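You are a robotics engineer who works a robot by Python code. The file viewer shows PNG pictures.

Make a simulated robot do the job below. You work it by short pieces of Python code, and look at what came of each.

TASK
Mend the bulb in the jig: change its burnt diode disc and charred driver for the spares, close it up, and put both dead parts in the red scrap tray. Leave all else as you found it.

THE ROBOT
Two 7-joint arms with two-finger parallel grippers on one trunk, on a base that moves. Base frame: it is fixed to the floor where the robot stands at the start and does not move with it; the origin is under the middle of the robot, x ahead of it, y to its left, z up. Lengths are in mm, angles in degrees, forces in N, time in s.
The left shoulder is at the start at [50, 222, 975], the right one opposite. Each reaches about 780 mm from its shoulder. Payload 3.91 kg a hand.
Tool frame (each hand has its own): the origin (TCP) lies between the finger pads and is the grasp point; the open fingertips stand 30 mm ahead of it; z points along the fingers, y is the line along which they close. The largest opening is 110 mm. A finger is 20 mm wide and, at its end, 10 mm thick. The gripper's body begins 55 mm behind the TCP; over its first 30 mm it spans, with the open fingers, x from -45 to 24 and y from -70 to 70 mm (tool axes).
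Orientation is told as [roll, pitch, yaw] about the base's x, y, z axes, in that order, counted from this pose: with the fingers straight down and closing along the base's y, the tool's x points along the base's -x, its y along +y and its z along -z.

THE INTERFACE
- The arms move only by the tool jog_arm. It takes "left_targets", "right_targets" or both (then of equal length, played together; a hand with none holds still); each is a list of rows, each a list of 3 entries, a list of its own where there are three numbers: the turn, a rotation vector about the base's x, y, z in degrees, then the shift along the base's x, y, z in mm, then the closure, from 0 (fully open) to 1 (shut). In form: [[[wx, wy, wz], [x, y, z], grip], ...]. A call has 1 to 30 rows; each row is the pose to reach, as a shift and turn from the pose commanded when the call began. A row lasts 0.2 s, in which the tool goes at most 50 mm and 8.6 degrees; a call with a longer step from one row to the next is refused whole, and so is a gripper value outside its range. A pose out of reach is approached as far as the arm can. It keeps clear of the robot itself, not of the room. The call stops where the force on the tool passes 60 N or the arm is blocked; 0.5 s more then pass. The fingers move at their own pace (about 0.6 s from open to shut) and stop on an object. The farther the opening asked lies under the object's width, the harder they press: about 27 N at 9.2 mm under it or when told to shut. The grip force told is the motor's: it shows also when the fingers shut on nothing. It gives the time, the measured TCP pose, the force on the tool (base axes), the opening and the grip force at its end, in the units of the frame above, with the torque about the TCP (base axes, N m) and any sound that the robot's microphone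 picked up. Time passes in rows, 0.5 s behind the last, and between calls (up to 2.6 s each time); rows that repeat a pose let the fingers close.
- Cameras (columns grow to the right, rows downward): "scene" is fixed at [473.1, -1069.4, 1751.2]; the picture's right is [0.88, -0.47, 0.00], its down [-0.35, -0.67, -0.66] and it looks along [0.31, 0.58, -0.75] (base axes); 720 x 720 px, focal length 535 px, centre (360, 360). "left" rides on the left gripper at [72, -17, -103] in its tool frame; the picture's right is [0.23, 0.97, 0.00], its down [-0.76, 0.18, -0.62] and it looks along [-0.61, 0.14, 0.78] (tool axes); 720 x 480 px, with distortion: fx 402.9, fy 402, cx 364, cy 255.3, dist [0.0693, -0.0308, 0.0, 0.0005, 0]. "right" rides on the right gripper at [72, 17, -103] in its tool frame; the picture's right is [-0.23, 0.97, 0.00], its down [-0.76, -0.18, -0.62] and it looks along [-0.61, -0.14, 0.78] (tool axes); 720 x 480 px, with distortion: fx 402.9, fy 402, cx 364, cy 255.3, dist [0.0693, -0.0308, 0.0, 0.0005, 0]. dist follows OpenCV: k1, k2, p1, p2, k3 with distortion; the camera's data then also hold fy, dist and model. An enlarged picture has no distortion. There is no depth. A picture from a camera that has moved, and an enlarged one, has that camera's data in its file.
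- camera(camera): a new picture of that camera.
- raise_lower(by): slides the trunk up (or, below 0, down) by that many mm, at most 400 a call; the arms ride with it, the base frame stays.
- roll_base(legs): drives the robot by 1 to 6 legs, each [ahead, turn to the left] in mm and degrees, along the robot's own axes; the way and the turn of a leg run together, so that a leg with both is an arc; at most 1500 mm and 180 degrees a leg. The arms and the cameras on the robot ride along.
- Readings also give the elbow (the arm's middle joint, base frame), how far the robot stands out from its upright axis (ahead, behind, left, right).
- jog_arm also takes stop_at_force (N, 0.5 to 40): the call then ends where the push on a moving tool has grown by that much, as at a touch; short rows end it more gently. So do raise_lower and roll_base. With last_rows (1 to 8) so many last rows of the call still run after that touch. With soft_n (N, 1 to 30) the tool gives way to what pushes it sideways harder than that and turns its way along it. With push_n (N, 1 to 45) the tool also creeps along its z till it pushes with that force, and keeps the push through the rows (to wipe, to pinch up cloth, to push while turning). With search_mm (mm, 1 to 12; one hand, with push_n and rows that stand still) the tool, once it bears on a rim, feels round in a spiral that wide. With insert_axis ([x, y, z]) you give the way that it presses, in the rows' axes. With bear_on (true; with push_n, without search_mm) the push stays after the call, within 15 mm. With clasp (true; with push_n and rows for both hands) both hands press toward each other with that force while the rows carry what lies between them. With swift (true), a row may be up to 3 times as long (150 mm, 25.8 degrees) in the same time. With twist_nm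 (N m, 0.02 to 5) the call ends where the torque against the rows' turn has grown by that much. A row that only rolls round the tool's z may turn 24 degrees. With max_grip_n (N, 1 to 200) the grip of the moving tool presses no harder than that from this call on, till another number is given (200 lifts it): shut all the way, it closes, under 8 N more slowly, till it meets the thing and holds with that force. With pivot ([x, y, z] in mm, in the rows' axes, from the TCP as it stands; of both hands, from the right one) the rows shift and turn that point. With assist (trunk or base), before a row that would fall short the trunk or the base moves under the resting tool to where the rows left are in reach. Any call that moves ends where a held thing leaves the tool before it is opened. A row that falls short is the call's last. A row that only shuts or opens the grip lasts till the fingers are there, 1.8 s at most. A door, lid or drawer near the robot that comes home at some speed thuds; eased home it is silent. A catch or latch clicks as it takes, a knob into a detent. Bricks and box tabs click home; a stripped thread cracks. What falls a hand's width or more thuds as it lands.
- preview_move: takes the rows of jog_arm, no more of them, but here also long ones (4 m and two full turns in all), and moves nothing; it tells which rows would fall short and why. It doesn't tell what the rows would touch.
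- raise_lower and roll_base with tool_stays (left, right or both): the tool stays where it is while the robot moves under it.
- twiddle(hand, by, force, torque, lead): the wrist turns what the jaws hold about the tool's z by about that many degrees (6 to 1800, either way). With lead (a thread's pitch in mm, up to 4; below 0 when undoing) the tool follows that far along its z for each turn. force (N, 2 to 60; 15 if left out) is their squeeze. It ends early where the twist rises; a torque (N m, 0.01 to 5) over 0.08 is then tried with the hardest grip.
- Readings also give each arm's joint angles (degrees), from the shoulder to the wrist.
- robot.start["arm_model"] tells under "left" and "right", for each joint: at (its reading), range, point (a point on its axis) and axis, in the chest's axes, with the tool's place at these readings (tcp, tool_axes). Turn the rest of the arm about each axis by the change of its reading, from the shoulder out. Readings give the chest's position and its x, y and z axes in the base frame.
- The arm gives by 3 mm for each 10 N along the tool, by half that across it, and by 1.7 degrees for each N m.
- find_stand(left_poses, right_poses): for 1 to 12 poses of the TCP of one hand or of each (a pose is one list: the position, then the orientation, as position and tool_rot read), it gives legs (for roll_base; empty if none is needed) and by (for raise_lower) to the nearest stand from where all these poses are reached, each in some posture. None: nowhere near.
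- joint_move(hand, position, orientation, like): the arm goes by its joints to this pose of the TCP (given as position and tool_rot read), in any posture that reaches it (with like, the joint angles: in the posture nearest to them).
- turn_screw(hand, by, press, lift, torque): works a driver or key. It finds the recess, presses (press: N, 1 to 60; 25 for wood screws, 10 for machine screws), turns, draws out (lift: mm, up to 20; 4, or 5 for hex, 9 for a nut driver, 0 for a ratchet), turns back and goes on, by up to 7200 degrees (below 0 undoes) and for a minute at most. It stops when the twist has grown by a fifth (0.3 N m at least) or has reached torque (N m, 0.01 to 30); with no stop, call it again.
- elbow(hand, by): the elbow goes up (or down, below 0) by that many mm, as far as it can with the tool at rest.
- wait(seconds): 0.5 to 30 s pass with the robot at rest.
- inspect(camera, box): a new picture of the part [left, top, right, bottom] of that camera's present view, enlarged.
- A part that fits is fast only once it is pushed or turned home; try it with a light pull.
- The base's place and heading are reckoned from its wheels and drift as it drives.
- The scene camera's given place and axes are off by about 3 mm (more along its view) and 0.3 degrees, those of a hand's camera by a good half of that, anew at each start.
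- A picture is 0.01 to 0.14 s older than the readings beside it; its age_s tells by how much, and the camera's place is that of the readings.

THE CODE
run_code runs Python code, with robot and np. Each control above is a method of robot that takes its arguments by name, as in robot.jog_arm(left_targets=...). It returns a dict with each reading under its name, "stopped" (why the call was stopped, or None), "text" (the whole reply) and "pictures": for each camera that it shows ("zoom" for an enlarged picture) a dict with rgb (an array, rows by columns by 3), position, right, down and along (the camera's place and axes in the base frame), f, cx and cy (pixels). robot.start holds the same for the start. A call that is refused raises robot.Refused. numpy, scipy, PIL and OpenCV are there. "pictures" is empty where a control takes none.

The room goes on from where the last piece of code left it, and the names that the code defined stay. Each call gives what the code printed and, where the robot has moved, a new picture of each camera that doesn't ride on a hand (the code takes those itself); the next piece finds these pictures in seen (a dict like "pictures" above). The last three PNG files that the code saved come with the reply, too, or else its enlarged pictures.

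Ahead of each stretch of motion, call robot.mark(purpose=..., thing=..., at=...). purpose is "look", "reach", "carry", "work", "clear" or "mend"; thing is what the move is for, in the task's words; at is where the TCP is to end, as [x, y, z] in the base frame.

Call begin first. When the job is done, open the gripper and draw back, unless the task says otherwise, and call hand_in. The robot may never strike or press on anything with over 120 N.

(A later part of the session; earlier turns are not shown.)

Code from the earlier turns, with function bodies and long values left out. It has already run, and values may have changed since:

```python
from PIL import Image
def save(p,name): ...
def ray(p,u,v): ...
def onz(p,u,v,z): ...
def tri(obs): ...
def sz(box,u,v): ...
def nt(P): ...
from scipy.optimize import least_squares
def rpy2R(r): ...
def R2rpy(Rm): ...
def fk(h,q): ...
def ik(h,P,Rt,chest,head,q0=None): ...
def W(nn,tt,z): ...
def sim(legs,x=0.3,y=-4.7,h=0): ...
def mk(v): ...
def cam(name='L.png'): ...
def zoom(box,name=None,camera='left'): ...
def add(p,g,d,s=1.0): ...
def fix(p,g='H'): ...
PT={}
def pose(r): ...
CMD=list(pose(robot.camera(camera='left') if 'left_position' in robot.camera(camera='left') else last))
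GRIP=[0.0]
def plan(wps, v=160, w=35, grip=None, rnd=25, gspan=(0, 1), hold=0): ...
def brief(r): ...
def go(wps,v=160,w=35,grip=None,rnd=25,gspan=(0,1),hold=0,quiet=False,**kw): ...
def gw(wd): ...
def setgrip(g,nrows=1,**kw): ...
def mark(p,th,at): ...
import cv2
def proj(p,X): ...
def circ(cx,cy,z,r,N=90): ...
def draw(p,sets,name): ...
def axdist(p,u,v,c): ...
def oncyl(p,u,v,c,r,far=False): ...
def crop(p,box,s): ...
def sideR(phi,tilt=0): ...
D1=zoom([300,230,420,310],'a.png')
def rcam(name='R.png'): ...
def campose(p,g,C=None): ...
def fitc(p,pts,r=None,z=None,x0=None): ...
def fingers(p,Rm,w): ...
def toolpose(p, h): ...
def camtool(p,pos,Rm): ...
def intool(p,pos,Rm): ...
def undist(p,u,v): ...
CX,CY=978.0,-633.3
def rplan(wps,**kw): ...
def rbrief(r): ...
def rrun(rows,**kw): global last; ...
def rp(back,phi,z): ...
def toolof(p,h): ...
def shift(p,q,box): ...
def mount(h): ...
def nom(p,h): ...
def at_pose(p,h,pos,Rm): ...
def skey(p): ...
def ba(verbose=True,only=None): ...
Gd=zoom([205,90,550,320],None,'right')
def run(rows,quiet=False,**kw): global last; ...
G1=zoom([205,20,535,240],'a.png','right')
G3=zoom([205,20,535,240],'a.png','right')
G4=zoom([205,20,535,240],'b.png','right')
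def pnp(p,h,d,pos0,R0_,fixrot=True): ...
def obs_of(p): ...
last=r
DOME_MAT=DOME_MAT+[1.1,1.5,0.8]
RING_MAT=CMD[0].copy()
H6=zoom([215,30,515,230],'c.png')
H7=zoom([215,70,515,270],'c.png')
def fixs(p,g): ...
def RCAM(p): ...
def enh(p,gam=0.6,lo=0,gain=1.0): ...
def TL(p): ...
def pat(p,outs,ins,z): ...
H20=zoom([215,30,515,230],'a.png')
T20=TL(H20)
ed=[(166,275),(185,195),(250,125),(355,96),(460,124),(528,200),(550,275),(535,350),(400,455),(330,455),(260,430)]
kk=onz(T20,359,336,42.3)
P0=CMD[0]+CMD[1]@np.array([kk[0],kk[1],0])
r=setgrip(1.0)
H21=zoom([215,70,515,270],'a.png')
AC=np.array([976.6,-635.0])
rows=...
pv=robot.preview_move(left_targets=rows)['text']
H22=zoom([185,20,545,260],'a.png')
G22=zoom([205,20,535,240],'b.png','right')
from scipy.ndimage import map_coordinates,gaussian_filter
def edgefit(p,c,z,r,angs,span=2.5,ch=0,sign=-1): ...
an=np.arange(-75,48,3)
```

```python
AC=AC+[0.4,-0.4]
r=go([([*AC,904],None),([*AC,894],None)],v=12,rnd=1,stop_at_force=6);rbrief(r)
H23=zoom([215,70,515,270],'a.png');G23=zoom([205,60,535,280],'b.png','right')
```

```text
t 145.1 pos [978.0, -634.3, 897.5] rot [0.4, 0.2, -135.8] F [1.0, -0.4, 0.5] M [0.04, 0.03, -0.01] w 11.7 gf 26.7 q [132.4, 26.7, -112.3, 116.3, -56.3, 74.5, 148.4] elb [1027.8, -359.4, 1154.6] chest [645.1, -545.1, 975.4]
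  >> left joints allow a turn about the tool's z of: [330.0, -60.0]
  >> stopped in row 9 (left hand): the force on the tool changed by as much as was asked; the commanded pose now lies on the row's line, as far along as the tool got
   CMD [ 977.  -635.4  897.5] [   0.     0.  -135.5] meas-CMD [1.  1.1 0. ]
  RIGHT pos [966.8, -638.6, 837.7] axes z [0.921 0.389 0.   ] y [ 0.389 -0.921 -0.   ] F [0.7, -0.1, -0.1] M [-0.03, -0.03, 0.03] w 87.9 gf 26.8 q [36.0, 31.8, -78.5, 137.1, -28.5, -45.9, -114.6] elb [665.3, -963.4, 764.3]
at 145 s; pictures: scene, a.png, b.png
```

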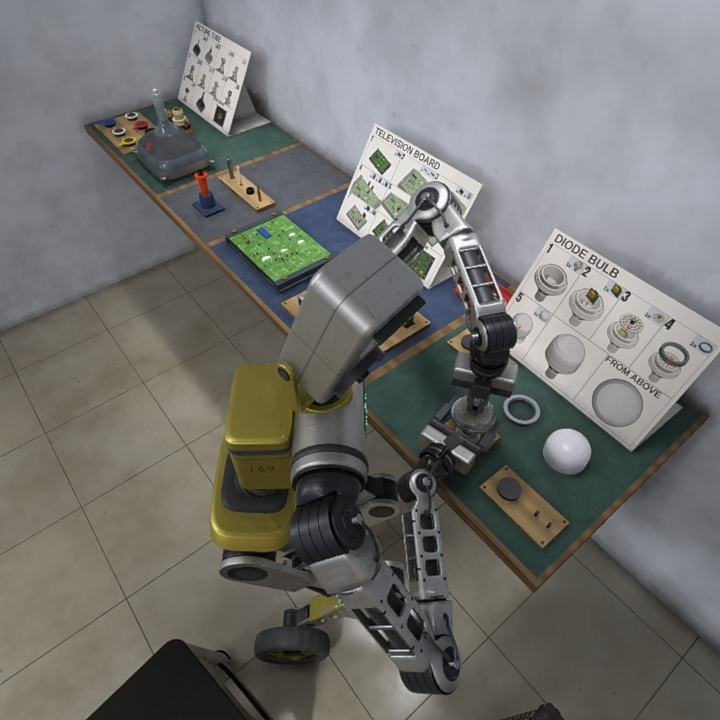

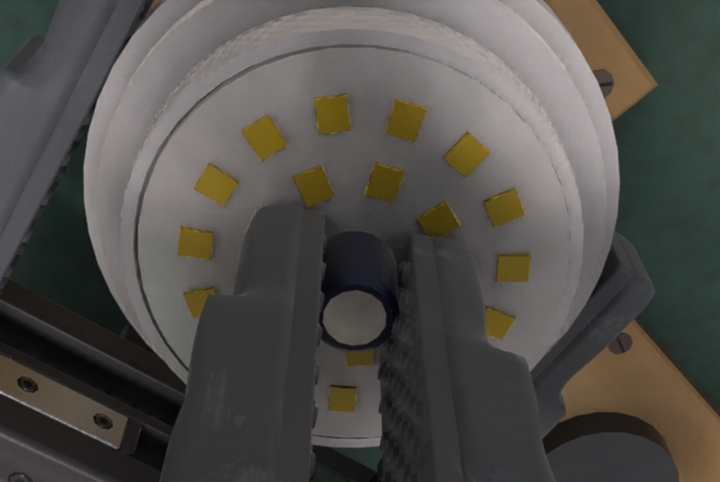

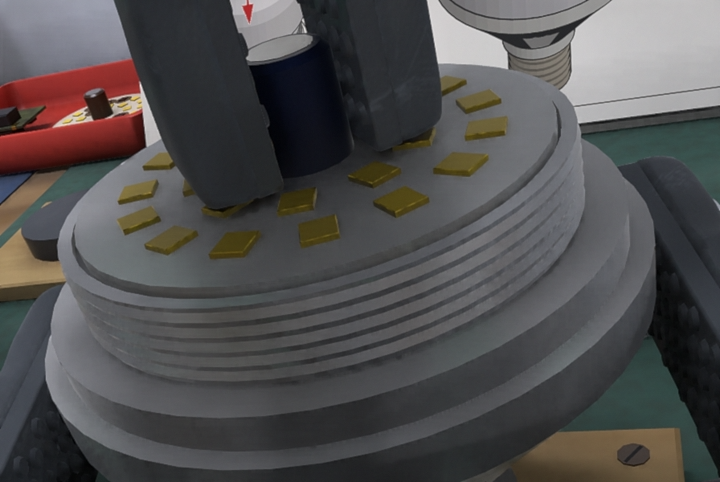

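```python
mark('clear','spare diode disc',[*AC,935])
setgrip(gw(30),quiet=True)
rows=plan([([*AC,940],None),([*RING_MAT[:2],930],None),([*RING_MAT[:2],822],None)],v=160,rnd=28,grip=gw(96),gspan=(0.12,1))
mark('reach','ring of the bulb',[*RING_MAT[:2],792.5])
run(rows)
H24=zoom([185,20,545,260],'a.png');G24=zoom([205,60,535,280],'b.png','right');zoom([435,370,515,450],'c.png','scene')
print(edgefit(TL(H24),[0,0],822-774,39.9,np.arange(90,271,4)),edgefit(TL(H24),[0,0],822-774,31.7,np.arange(-60,50,4),sign=1))
```

```text
t 148.5 pos [1121.4, -637.1, 823.1] rot [0.1, 0.2, -135.5] F [-0.1, -0.2, -0.3] M [0.01, 0.01, -0.01] w 95.8 gf 0.1 q [116.9, 29.0, -120.3, 94.4, -67.1, 73.1, 127.2] elb [1062.9, -361.3, 1090.0] chest [645.1, -545.1, 975.6]
  >> left joints allow a turn about the tool's z of: [300.0, -60.0]
   CMD [1121.1 -637.9  822. ] [   0.     0.  -135.5] meas-CMD [0.3 0.8 1.1]
(array([ 0.15,  0.34, 39.33]), array([0.83, 0.36]), 46, np.float64(0.02)) (array([ 2.95, -0.27, 28.45]), array([-0.67,  0.13]), 28, np.float64(0.02))
at 148 s; pictures: scene, a.png, b.png, c.png
```

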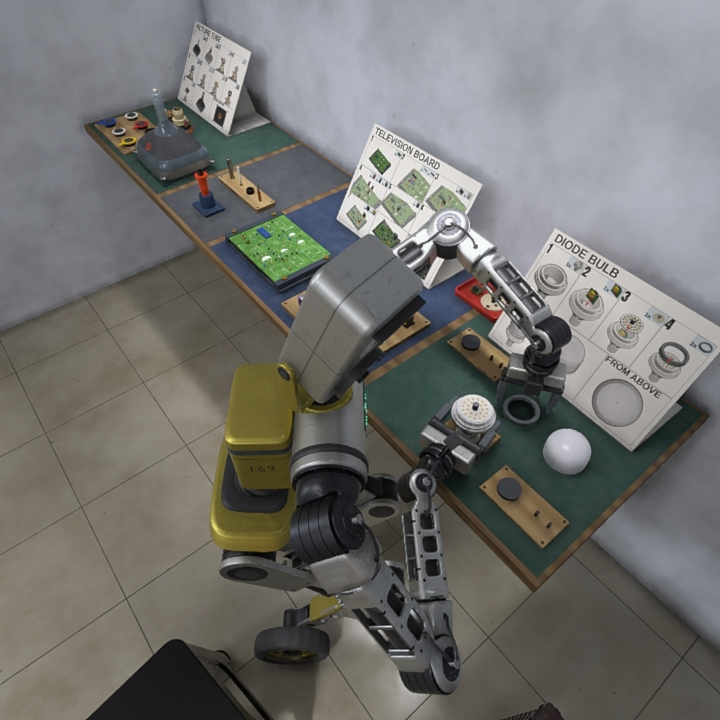

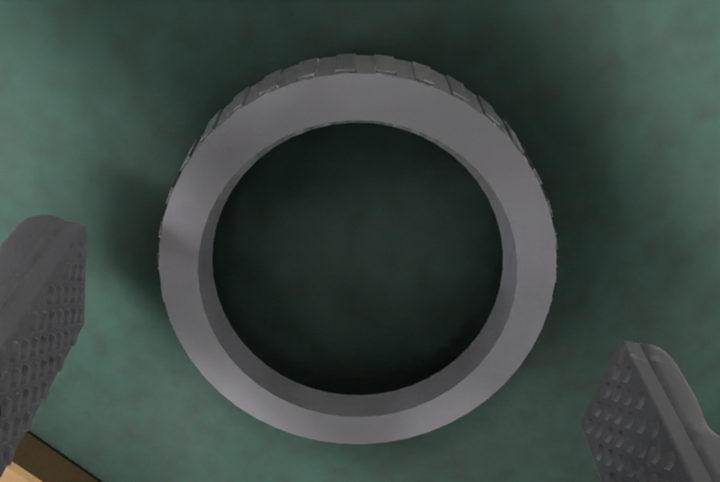

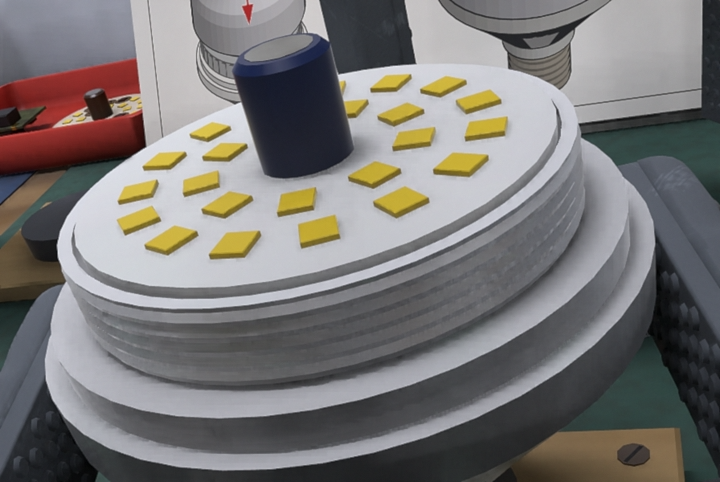

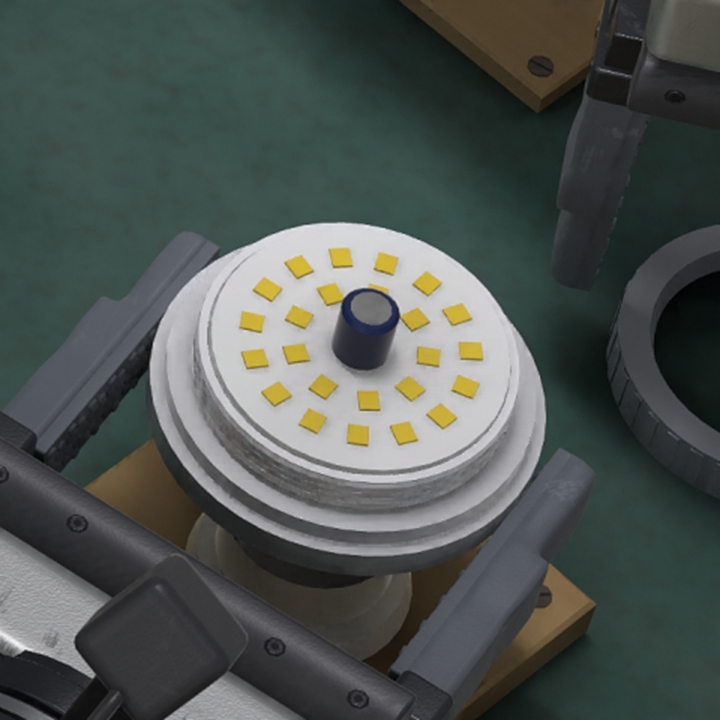

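```python
go([([*RING_MAT[:2],792.8],None)],v=60,grip=gw(90),quiet=True)
r=setgrip(1.0)
H25=zoom([185,50,545,290],None)
fr=edgefit(TL(H25),[0,0],792.8-774,39.9,np.arange(125,236,4));print(fr)
mark('carry','ring of the bulb',[*AC,896])
rows=plan([([*RING_MAT[:2],900],None),([RING_MAT[0]-30,RING_MAT[1],942],None),([*AC,942],None),([*AC,905],None)],v=150,rnd=20,hold=1)
run(rows)
H26=zoom([185,20,545,260],'a.png');H26b=zoom([185,50,545,290],None);G26=zoom([205,0,535,220],'b.png','right')
print(edgefit(TL(H26b),[0,0],792.8-774,39.33,np.arange(125,236,4)))
print('rim',edgefit(TL(H26),[0,0],905-841.3,45,an))
```

```text
t 150.8 pos [1120.1, -637.6, 793.2] rot [0.1, 0.2, -135.5] F [-0.5, -0.3, 0.3] M [0.0, -0.04, -0.02] w 79.1 gf 27.2 q [114.0, 28.6, -121.7, 94.8, -69.6, 69.9, 128.2] elb [1074.4, -367.3, 1072.6] chest [645.1, -545.1, 975.6]
  >> left_mean force: [-0.09, -0.1, -0.12]
  >> right_mean force: [0.2, -0.19, 0.49]
  >> left joints allow a turn about the tool's z of: [300.0, -50.0]
   CMD [1121.1 -637.9  792.8] [   0.     0.  -135.5] meas-CMD [-1.   0.3  0.4]
(array([ 0.33, -0.25, 39.01]), array([ 1.36, -0.29]), 24, np.float64(0.01))
t 153.7 pos [977.4, -635.4, 904.8] rot [0.1, 0.2, -135.5] F [-0.6, 0.5, -0.3] M [0.02, -0.01, -0.02] w 79.1 gf 27.3 q [132.2, 27.1, -111.1, 115.6, -55.8, 76.1, 148.6] elb [1030.6, -359.0, 1152.4] chest [645.1, -545.2, 975.4]
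  >> left joints allow a turn about the tool's z of: [330.0, -60.0]
   CMD [ 977.  -635.4  905. ] [   0.     0.  -135.5] meas-CMD [ 0.4  0.  -0.2]
(array([ 0.68, -0.16, 39.39]), array([ 0.61, -0.17]), 28, np.float64(0.05))
rim (array([-0.47, -0.62, 44.44]), array([-1.09, -0.5 ]), 41, np.float64(0.04))
at 154 s; pictures: scene, a.png, b.png
```

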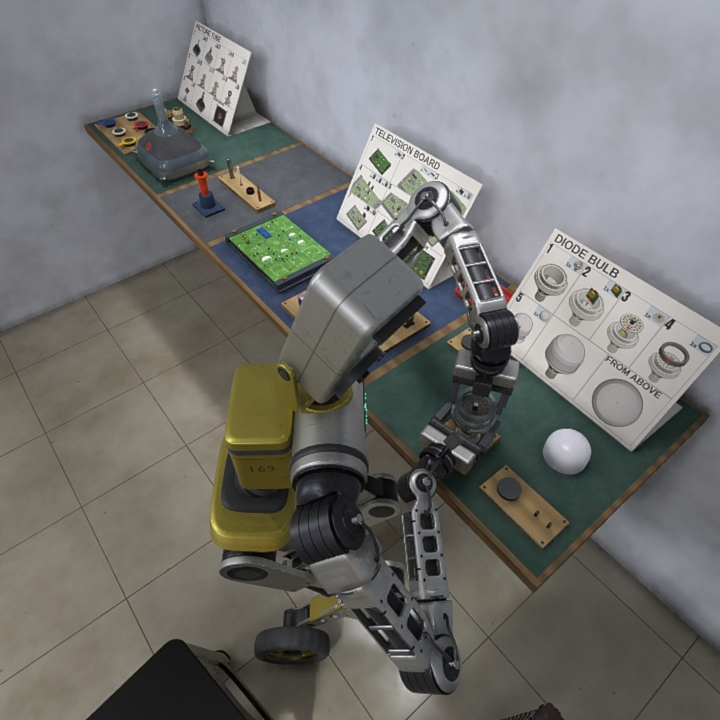

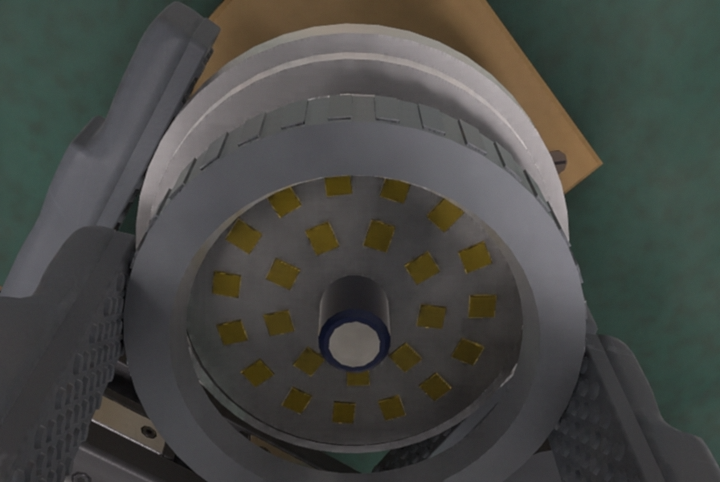

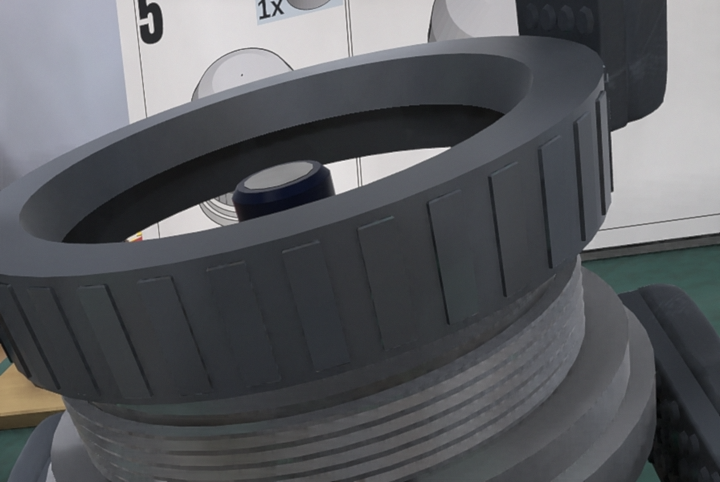

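```python
AC=AC+[-0.3,-0.3]
r=go([([*AC,902],None),([*AC,888],None)],v=12,rnd=1,stop_at_force=5);rbrief(r)
G27=zoom([205,20,535,240],'b.png','right');H27=zoom([215,70,515,270],'a.png')
def ringrise(G):
    p=RCAM(G);g=gaussian_filter(G['rgb'].astype(float).mean(2),0.8);out=[]
    for a_ in np.radians([-2,2,6,10,30,34]):
        zs=np.linspace(868,882,281);uv=proj(p,np.c_[np.full(281,978.2+39.3*np.cos(a_)),np.full(281,-633.6+39.3*np.sin(a_)),zs])
        d=np.gradient(map_coordinates(g,[uv[:,1],uv[:,0]],order=1));i=np.argmax(d>0.5*d.max());i=i+np.argmax(d[i:i+12]);out.append(zs[i].round(2))
    return np.array(out)
print(ringrise(G1),ringrise(G4),ringrise(G27))
```

```text
t 155.7 pos [976.5, -633.9, 894.6] rot [0.1, 0.2, -135.5] F [-0.3, 0.3, 0.7] M [0.02, 0.04, -0.03] w 79.1 gf 27.2 q [131.3, 26.9, -111.7, 116.4, -57.0, 74.9, 149.3] elb [1030.5, -358.6, 1149.1] chest [645.1, -545.2, 975.4]
  >> left joints allow a turn about the tool's z of: [330.0, -60.0]
  >> stopped in row 7 (left hand): the force on the tool changed by as much as was asked; the commanded pose now lies on the row's line, as far along as the tool got
   CMD [ 976.7 -635.7  894.6] [   0.     0.  -135.5] meas-CMD [-0.2  1.8 -0. ]
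  RIGHT pos [966.8, -638.7, 837.7] axes z [0.921 0.389 0.002] y [ 0.389 -0.921  0.   ] F [-0.1, -1.0, -0.2] M [-0.05, -0.04, 0.02] w 87.9 gf 27.0 q [36.0, 31.8, -78.5, 137.1, -28.5, -45.9, -114.6] elb [663.6, -965.7, 768.3]
[869.75 869.75 869.8  869.9  869.6  869.6 ] [870.7  870.7  870.8  870.9  869.   869.15] [874.1  874.1  874.2  874.35 869.2  869.75]
at 156 s; pictures: scene, b.png, a.png
```

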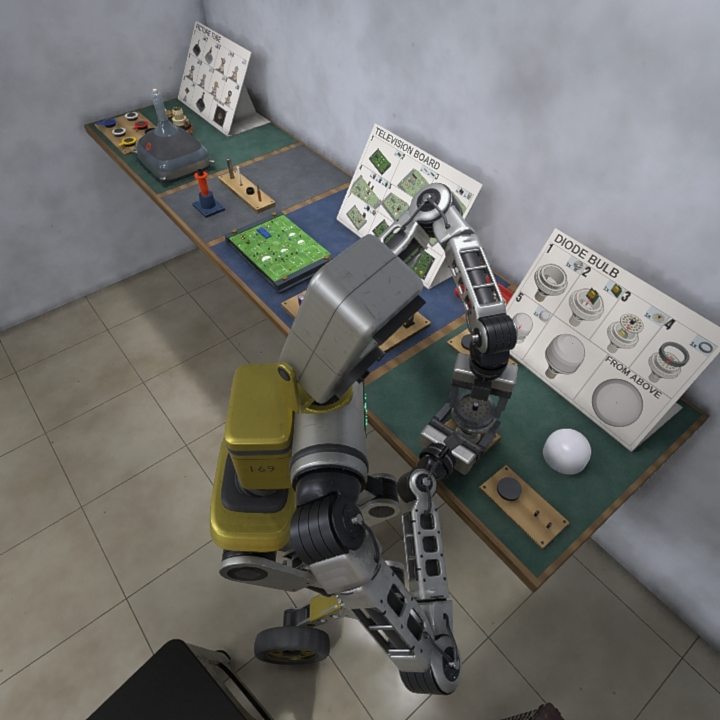

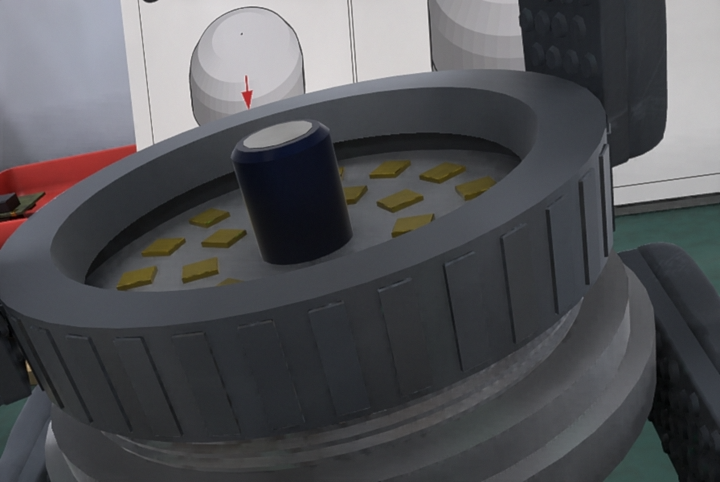

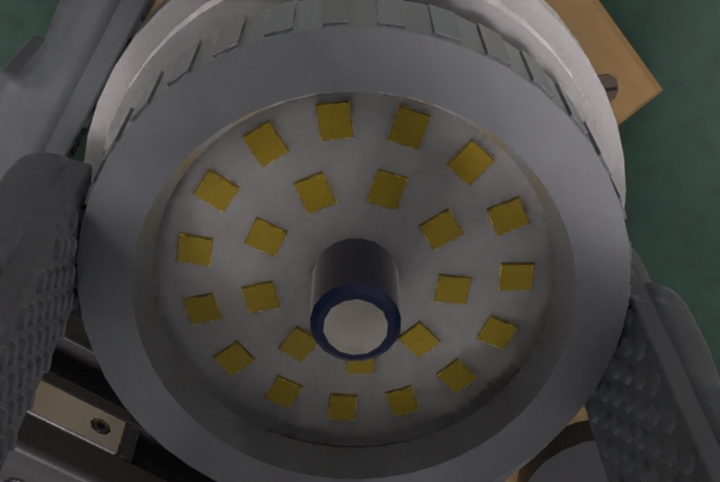

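```python
mark('work','ring of the bulb',[*AC,890])
r=robot.twiddle(hand='left',by=900,force=20,torque=0.5,lead=2.1);last=r;brief(r);rbrief(r)
G28=zoom([205,20,535,240],'b.png','right');H28=zoom([215,70,515,270],'a.png');print(ringrise(G1),ringrise(G28))
```

```text
t 186.3 pos [976.3, -633.5, 890.0] rot [0.1, 0.2, 81.9] F [-0.2, -0.1, 0.3] M [-0.03, 0.0, 0.02] w 97.8 gf 0.0 q [94.0, 28.5, -72.8, 116.7, -77.9, 105.2, 19.1] elb [1089.4, -377.8, 998.3] chest [645.1, -545.2, 975.4]
  >> left_mean force: [0.35, 0.47, 0.25]
  >> right_mean force: [0.41, -0.69, 0.07]
  >> fingers rolled: 741.0
  >> strokes: 6
  >> stopped: the twist at the wrist rose to the torque asked for
  RIGHT pos [966.8, -638.6, 837.7] axes z [0.921 0.389 0.002] y [ 0.389 -0.921 -0.001] F [0.1, 0.1, -0.2] M [0.0, 0.02, -0.02] w 87.9 gf 27.4 q [36.0, 31.8, -78.5, 137.1, -28.5, -45.9, -114.6] elb [667.8, -962.0, 762.7]
[869.75 869.75 869.8  869.9  869.6  869.6 ] [872.2  872.25 872.2  872.2  869.05 869.15]
at 186 s; pictures: scene, b.png, a.png
```

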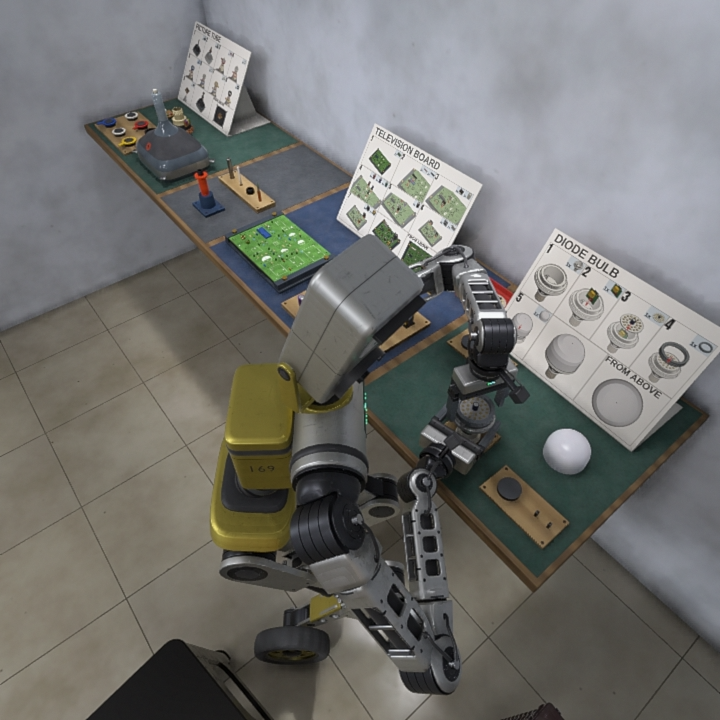

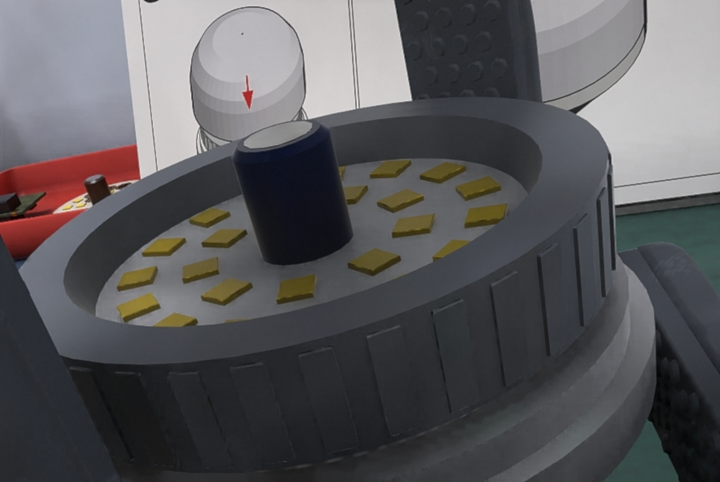

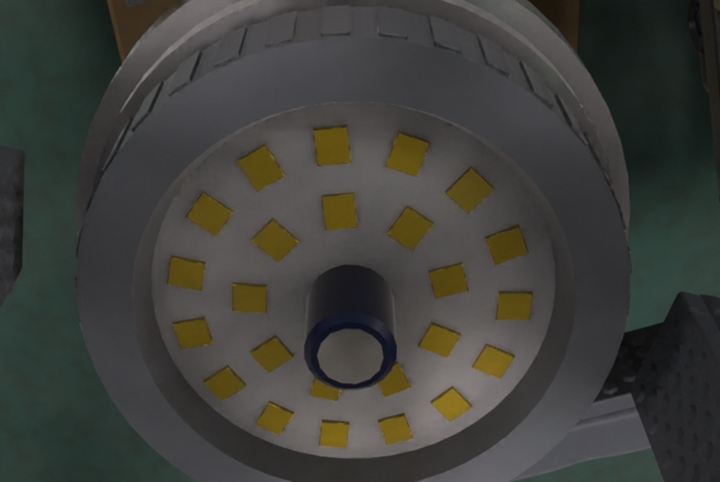

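```python
def edges(G): return cv2.Canny(cv2.GaussianBlur(cv2.cvtColor(G['rgb'],cv2.COLOR_RGB2GRAY),(0,0),1),10,25)
e1,e2=edges(G3),edges(G28);Image.fromarray(np.dstack([e1,e2,e2])).save('a.png')
print(shift(G3,G28,[150,140,190,200]),shift(G3,G28,[340,95,395,130]),shift(G3,G28,[50,240,100,320]))
```

```text
[ 0.8029551 -1.6179938] [ 1.0792575 -1.6761098] [-1.1579655 -0.45382  ]
at 186 s; pictures: a.png
```

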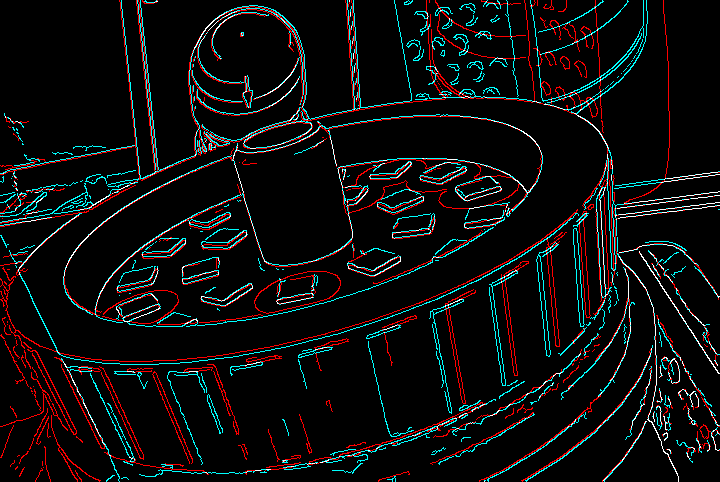

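```python
pm,Rm=pose(last);kk=onz(TL(H28),350,355,9.3);pc=H28['position']-Rm@mount('left')[0];pk=PT['o_k']-Rm@kk;print(pm,pc,pk)
CMD[:]=[(pm+pc+2*pk)/4,rpy2R([0,0,81.9])];GRIP[0]=gw(98)
mark('reach','dome of the bulb',DOME_MAT)
rows=plan([([*CMD[0][:2],945],None),([CMD[0][0]+95,CMD[0][1]-80,945],[0,0,55]),([*DOME_MAT[:2],910],[0,0,40]),([*DOME_MAT[:2],858],None)],v=160,rnd=28,grip=gw(106),gspan=(0.25,1))
pv=robot.preview_move(left_targets=rows)['text'];print(len(rows),pv)
assert pv.startswith('every row')
run(rows)
H29=zoom([185,20,545,260],'a.png');G29=zoom([205,20,535,240],'b.png','right');print(ringrise(G1),ringrise(G29))
```

```text
[ 976.3 -633.5  890. ] [ 976.98516448 -635.0548941   889.67913017] [ 977.73305635 -634.05136919  890.29168847]
13 every row is in reach
t 189.3 pos [1131.9, -766.6, 858.1] rot [-0.2, 0.2, 40.2] F [-0.1, 0.3, -0.7] M [0.0, 0.02, 0.01] w 106.1 gf 0.1 q [98.8, 6.7, -90.3, 58.4, -82.8, 95.1, -61.0] elb [1058.0, -488.7, 1016.0] chest [645.1, -545.2, 974.7]
  >> left joints allow a turn about the tool's z of: [110.0, -230.0]
   CMD [1133.5 -766.5  858. ] [ 0.  0. 40.] meas-CMD [-1.6 -0.1  0.1]
[869.75 869.75 869.8  869.9  869.6  869.6 ] [869.9  869.95 870.   870.1  869.65 869.75]
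at 189 s; pictures: scene, a.png, b.png
```

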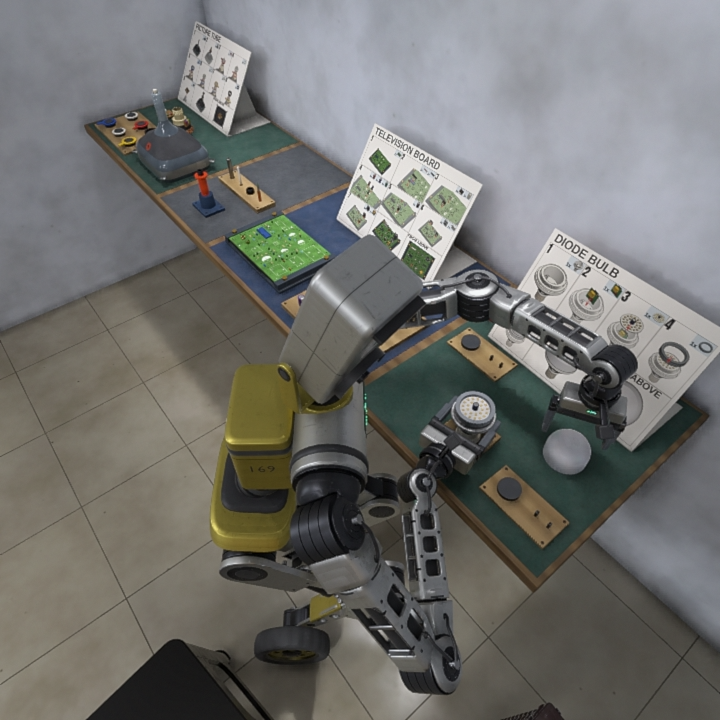

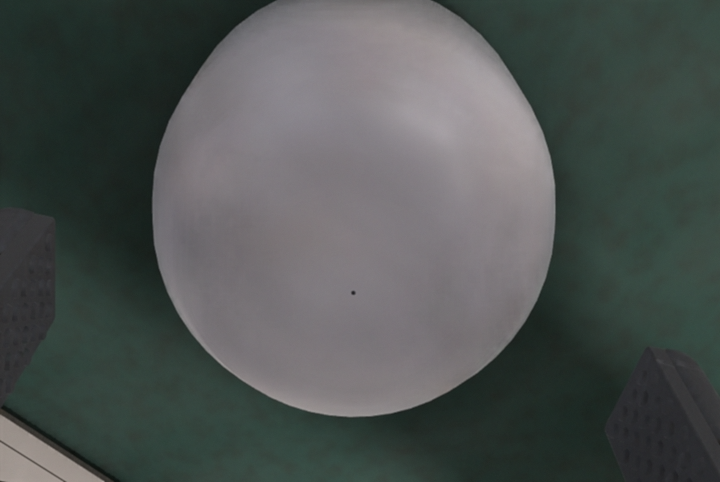

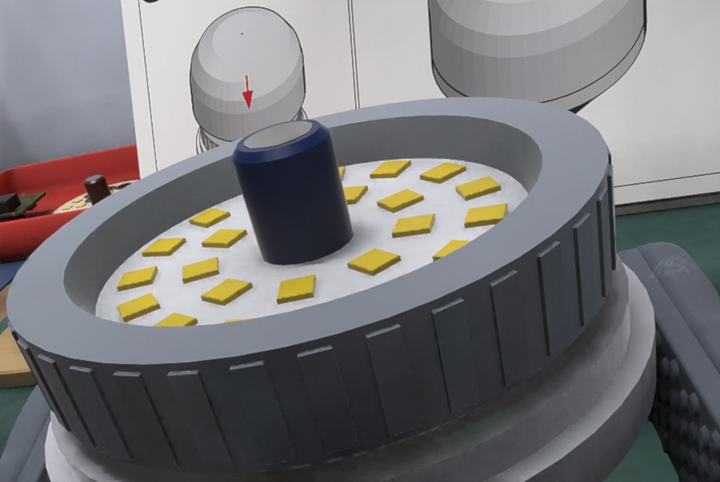

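```python
def vedge(G,u,v,h=7,ch=None):
    g=G['rgb'].astype(float);g=g.mean(2) if ch is None else g[:,:,ch]
    c_=gaussian_filter(g,0.8)[v-h:v+h+1,u];d=np.abs(np.gradient(c_));i=np.argmax(d[1:-1])+1
    return v-h+i+0.5*(d[i-1]-d[i+1])/(d[i-1]-2*d[i]+d[i+1])
for nm,pts in dict(ring_far=[(480,98),(400,104),(360,110),(190,162)],ring_near=[(150,362),(300,337),(450,291),(220,354),(380,315)],ring_inner_near=[(160,324),(360,288),(450,254)],ring_disc_line=[(365,165),(120,268),(180,222)],knob=[(290,120),(280,264)],body=[(500,440),(560,403),(600,436),(560,463),(620,335)]).items():
    print(nm,[round(vedge(G29,*q)-vedge(G1,*q),2) for q in pts])
for bx_ in ([345,245,405,280],[385,210,440,242],[140,235,190,262],[195,275,255,308]): print(shift(G1,G29,bx_) if 0 else [round(float(x),2) for x in np.subtract(*[np.array(np.nonzero((G['rgb'][bx_[1]:bx_[3],bx_[0]:bx_[2],0].astype(int)-G['rgb'][bx_[1]:bx_[3],bx_[0]:bx_[2],2])>85)).mean(1) for G in (G29,G1)])])
Image.fromarray(np.vstack([G1['rgb'][200:],G29['rgb'][200:]])).save('a.png')
print(onz(TL(H29),353.3,292.7,858-817.6), onz(TL(D1),373.5,249,886.2-907.6))
```

```text
ring_far [np.float64(-1.18), np.float64(-1.48), np.float64(-1.79), np.float64(-1.58)]
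ring_near [np.float64(3.61), np.float64(4.33), np.float64(3.57), np.float64(3.36), np.float64(3.8)]
ring_inner_near [np.float64(3.34), np.float64(2.84), np.float64(2.62)]
ring_disc_line [np.float64(-9.27), np.float64(-0.74), np.float64(-1.0)]
knob [np.float64(-0.62), np.float64(-0.98)]
body [np.float64(-5.62), np.float64(-4.25), np.float64(-7.75), np.float64(3.21), np.float64(2.58)]
[-0.38, -0.13]
[-0.89, -0.09]
[-1.71, 0.55]
[-0.37, 0.58]
[ 2.27952763 -0.90418154 40.4       ] [  2.97325757  -0.61755954 -21.4       ]
at 189 s; pictures: a.png
```

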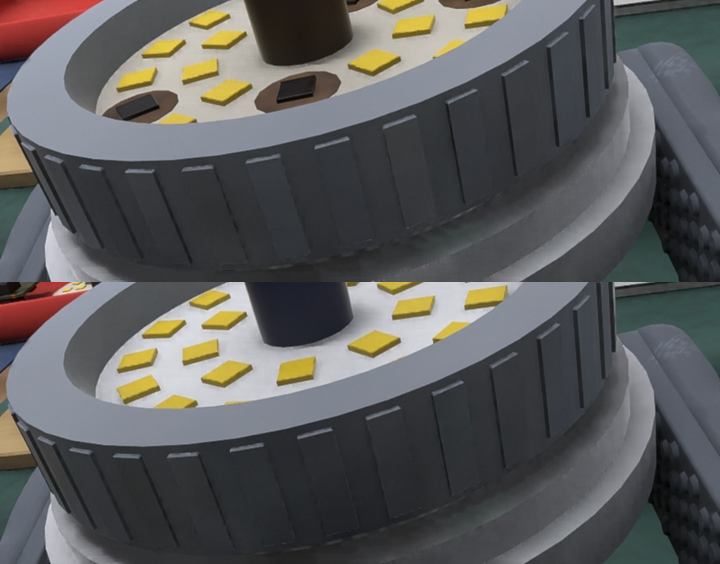

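```python
P0=CMD[0]+CMD[1]@np.array([2.0,-0.6,0])
go([([*P0[:2],796.5],None)],v=90,quiet=True)
r=setgrip(1.0)
H30=zoom([150,20,585,310],None)
AD=np.array([978.2,-633.7])
mark('carry','dome of the bulb',[*AD,886])
rows=plan([([*P0[:2],900],None),([P0[0]-25,P0[1]+22,948],None),([*AD,948],None),([*AD,914],None)],v=150,rnd=20,hold=1)
pv=robot.preview_move(left_targets=rows)['text'];print(len(rows),pv)
assert pv.startswith('every row')
run(rows)
H31=zoom([150,0,585,290],'a.png');G31=zoom([150,20,555,290],'b.png','right');save(Gd,'c.png')
```

```text
t 191.7 pos [1131.3, -768.1, 796.4] rot [-0.1, 0.2, 40.2] F [0.4, 0.0, -0.2] M [-0.02, 0.03, 0.03] w 88.4 gf 27.2 q [93.0, 7.2, -92.9, 60.5, -86.1, 89.1, -59.8] elb [1066.2, -486.6, 986.9] chest [645.1, -545.2, 974.7]
  >> left_mean force: [0.33, 0.17, 0.13]
  >> right_mean force: [0.39, 0.08, 0.35]
  >> left joints allow a turn about the tool's z of: [110.0, -230.0]
   CMD [1132.4 -768.2  796.5] [ 0.  0. 40.] meas-CMD [-1.1  0.1 -0.1]
16 every row is in reach
t 195.2 pos [978.1, -634.6, 914.5] rot [0.0, 0.3, 40.2] F [-0.5, 0.2, -0.5] M [-0.02, 0.02, 0.03] w 88.4 gf 26.9 q [110.0, 30.4, -85.4, 114.8, -68.0, 95.6, -26.7] elb [1072.5, -361.7, 1069.3] chest [645.1, -545.2, 975.5]
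  >> left joints allow a turn about the tool's z of: [150.0, -240.0]
   CMD [ 978.2 -633.7  914. ] [ 0.  0. 40.] meas-CMD [-0.1 -0.9  0.5]
at 195 s; pictures: scene, a.png, b.png, c.png
```

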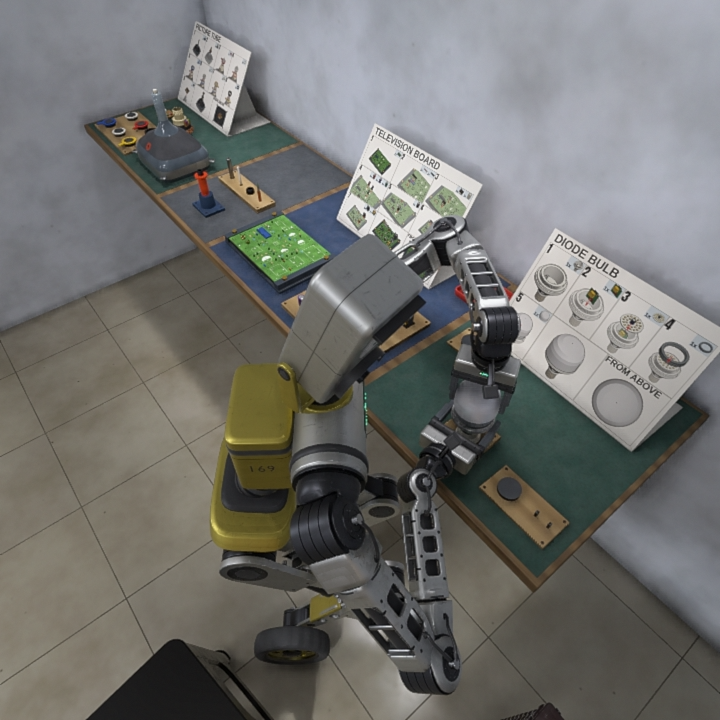

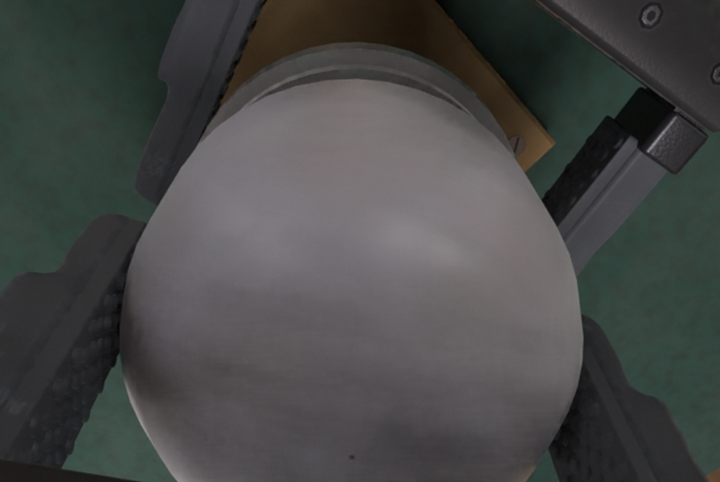

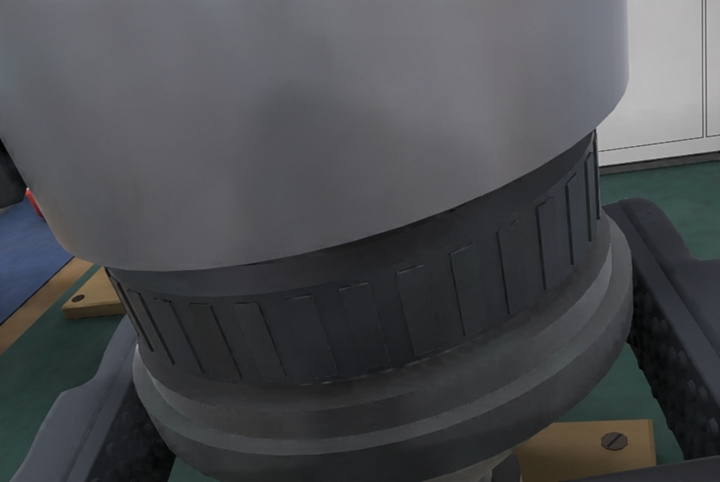

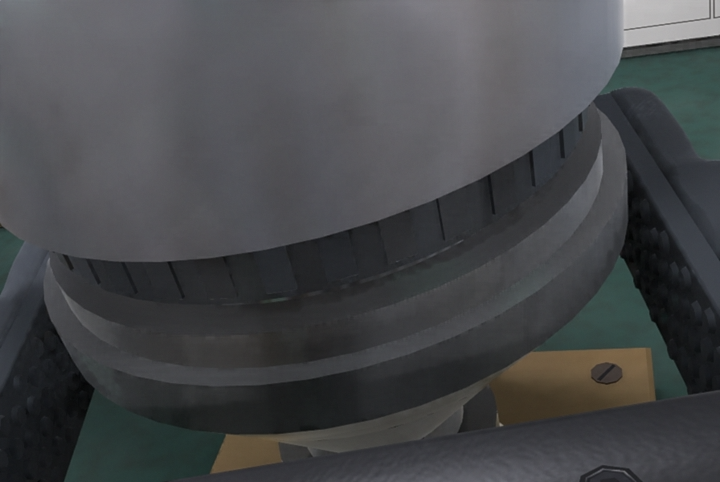

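```python
T31=TL(H31)
print('body',edgefit(T31,[0,0],914-841.3,45,np.arange(-70,42,3),ch=2),'dome',edgefit(TL(H30),[0,0],36.5,45,np.arange(-66,42,3),ch=0),'mark',onz(T31,352,456.5,-20.7))
p31=RCAM(G31)
de=[(72,255),(105,265),(165,271),(240,266),(330,246),(420,220),(500,188),(560,154),(598,126),(620,100)]
be=[(150,392),(175,425),(225,447),(290,454),(350,449),(430,428),(500,400),(560,362),(605,320),(628,283)]
print(fitc(p31,de,r=45,x0=[CX,CY,877]),fitc(p31,be,r=45))
for q in [(10,155),(50,225),(627,30),(629,75),(133,375),(633,300)]:
    o,d=ray(p31,*q);dd=d[:2]/np.linalg.norm(d[:2]);v_=np.array([978.2,-633.6])-o[:2];print(q,round(dd[0]*v_[1]-dd[1]*v_[0],2))
```

```text
body (array([ 0.36,  0.27, 44.05]), array([-0.67,  0.6 ]), 38, np.float64(0.05)) dome (array([ 0.08, -0.19, 44.13]), array([-0.86,  0.04]), 36, np.float64(0.03)) mark [  0.92098165  -0.08037111 -20.7       ]
(array([ 980.67, -632.19,  877.21]), np.float64(0.35)) (array([ 982.64, -631.09,  846.58]), np.float64(0.67))
(10, 155) -43.91
(50, 225) -43.7
(627, 30) 44.21
(629, 75) 44.34
(133, 375) -43.53
(633, 300) 44.26
at 195 s; pictures: none, as the robot has not moved
```

```python
AD=AD+[-0.35,0.1]
mark('work','dome of the bulb',[*AD,885])
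r=go([([*AD,908],None),([*AD,878],None)],v=18,rnd=1,stop_at_force=24);rbrief(r)
G32=zoom([205,110,550,340],None,'right');save(enh(G32,0.9,20,1.8),'a.png');zoom([420,340,540,460],'c.png','scene');
```

```text
t 198.0 pos [976.8, -633.3, 886.3] rot [0.0, 0.0, 40.1] F [-1.1, 1.8, 19.3] M [0.25, 0.05, -0.04] w 88.4 gf 27.1 q [107.8, 30.8, -88.5, 117.1, -71.5, 92.3, -26.1] elb [1075.8, -361.0, 1058.4] chest [644.8, -544.9, 975.6]
  >> left joints allow a turn about the tool's z of: [150.0, -240.0]
  >> heard: snap
   CMD [ 977.8 -633.6  878. ] [ 0.  0. 40.] meas-CMD [-1.1  0.3  8.3]
  RIGHT pos [966.7, -638.5, 837.5] axes z [0.921 0.389 0.002] y [ 0.389 -0.921  0.002] F [1.8, -1.1, -0.5] M [-0.08, -0.04, -0.01] w 87.9 gf 27.2 q [35.9, 31.8, -78.5, 136.9, -28.8, -45.7, -114.5] elb [665.5, -963.3, 764.9]
at 198 s; pictures: scene, a.png, c.png
```

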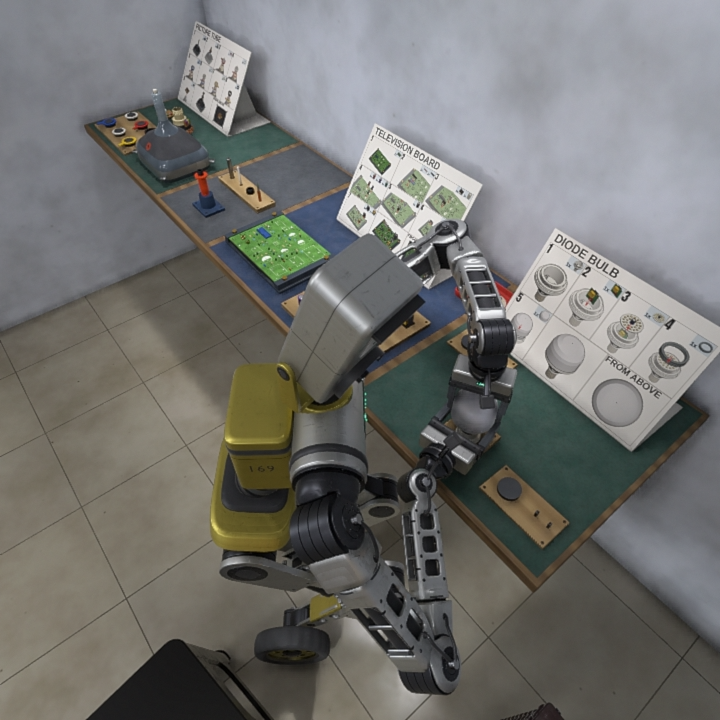

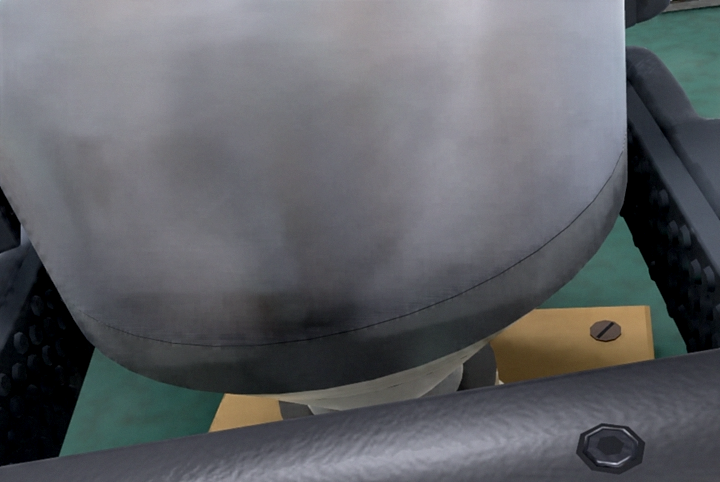

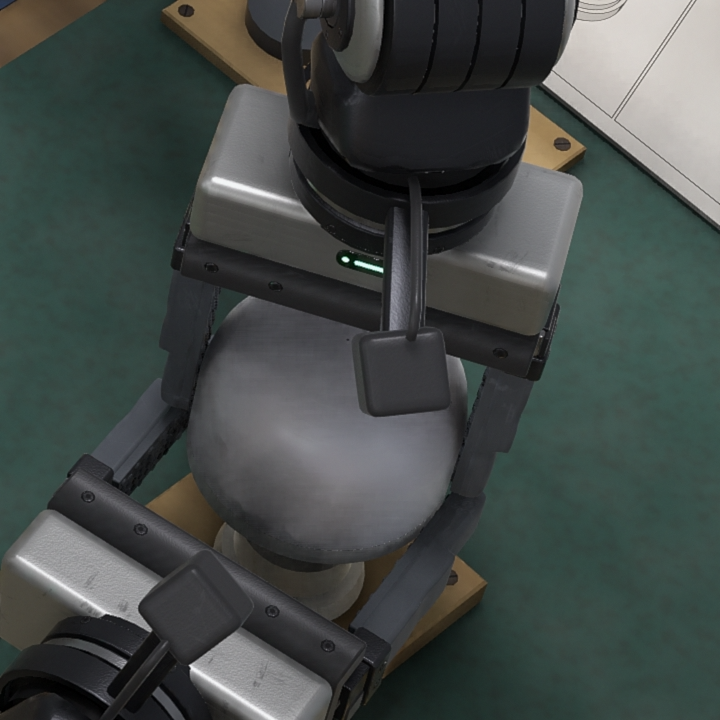

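```python
mark('work','dome of the bulb',[*AD,888])
r=go([([*AD,888.2],None)],v=14,hold=2);rbrief(r)
G33=zoom([205,110,550,340],None,'right');save(enh(G33,0.9,20,1.8),'a.png')
```

```text
t 199.9 pos [977.8, -632.8, 887.4] rot [0.0, 0.1, 40.1] F [-0.7, 0.5, -4.3] M [0.05, 0.01, 0.0] w 88.4 gf 26.8 q [107.9, 30.8, -88.3, 117.0, -71.2, 92.5, -26.0] elb [1076.8, -363.6, 1058.9] chest [645.7, -544.9, 976.4]
  >> left_mean force: [-0.25, -0.51, -3.22]
  >> right_mean force: [0.59, 0.36, 1.91]
  >> left joints allow a turn about the tool's z of: [150.0, -240.0]
   CMD [ 977.8 -633.6  888.2] [ 0.  0. 40.] meas-CMD [-0.1  0.8 -0.8]
  RIGHT pos [967.1, -637.6, 839.0] axes z [0.921 0.389 0.003] y [ 0.389 -0.921  0.002] F [0.2, 0.2, 2.9] M [-0.12, -0.04, -0.02] w 87.9 gf 26.5 q [36.1, 31.7, -78.5, 137.2, -28.5, -46.0, -114.7] elb [667.2, -961.5, 763.0]
at 200 s; pictures: scene, a.png
```

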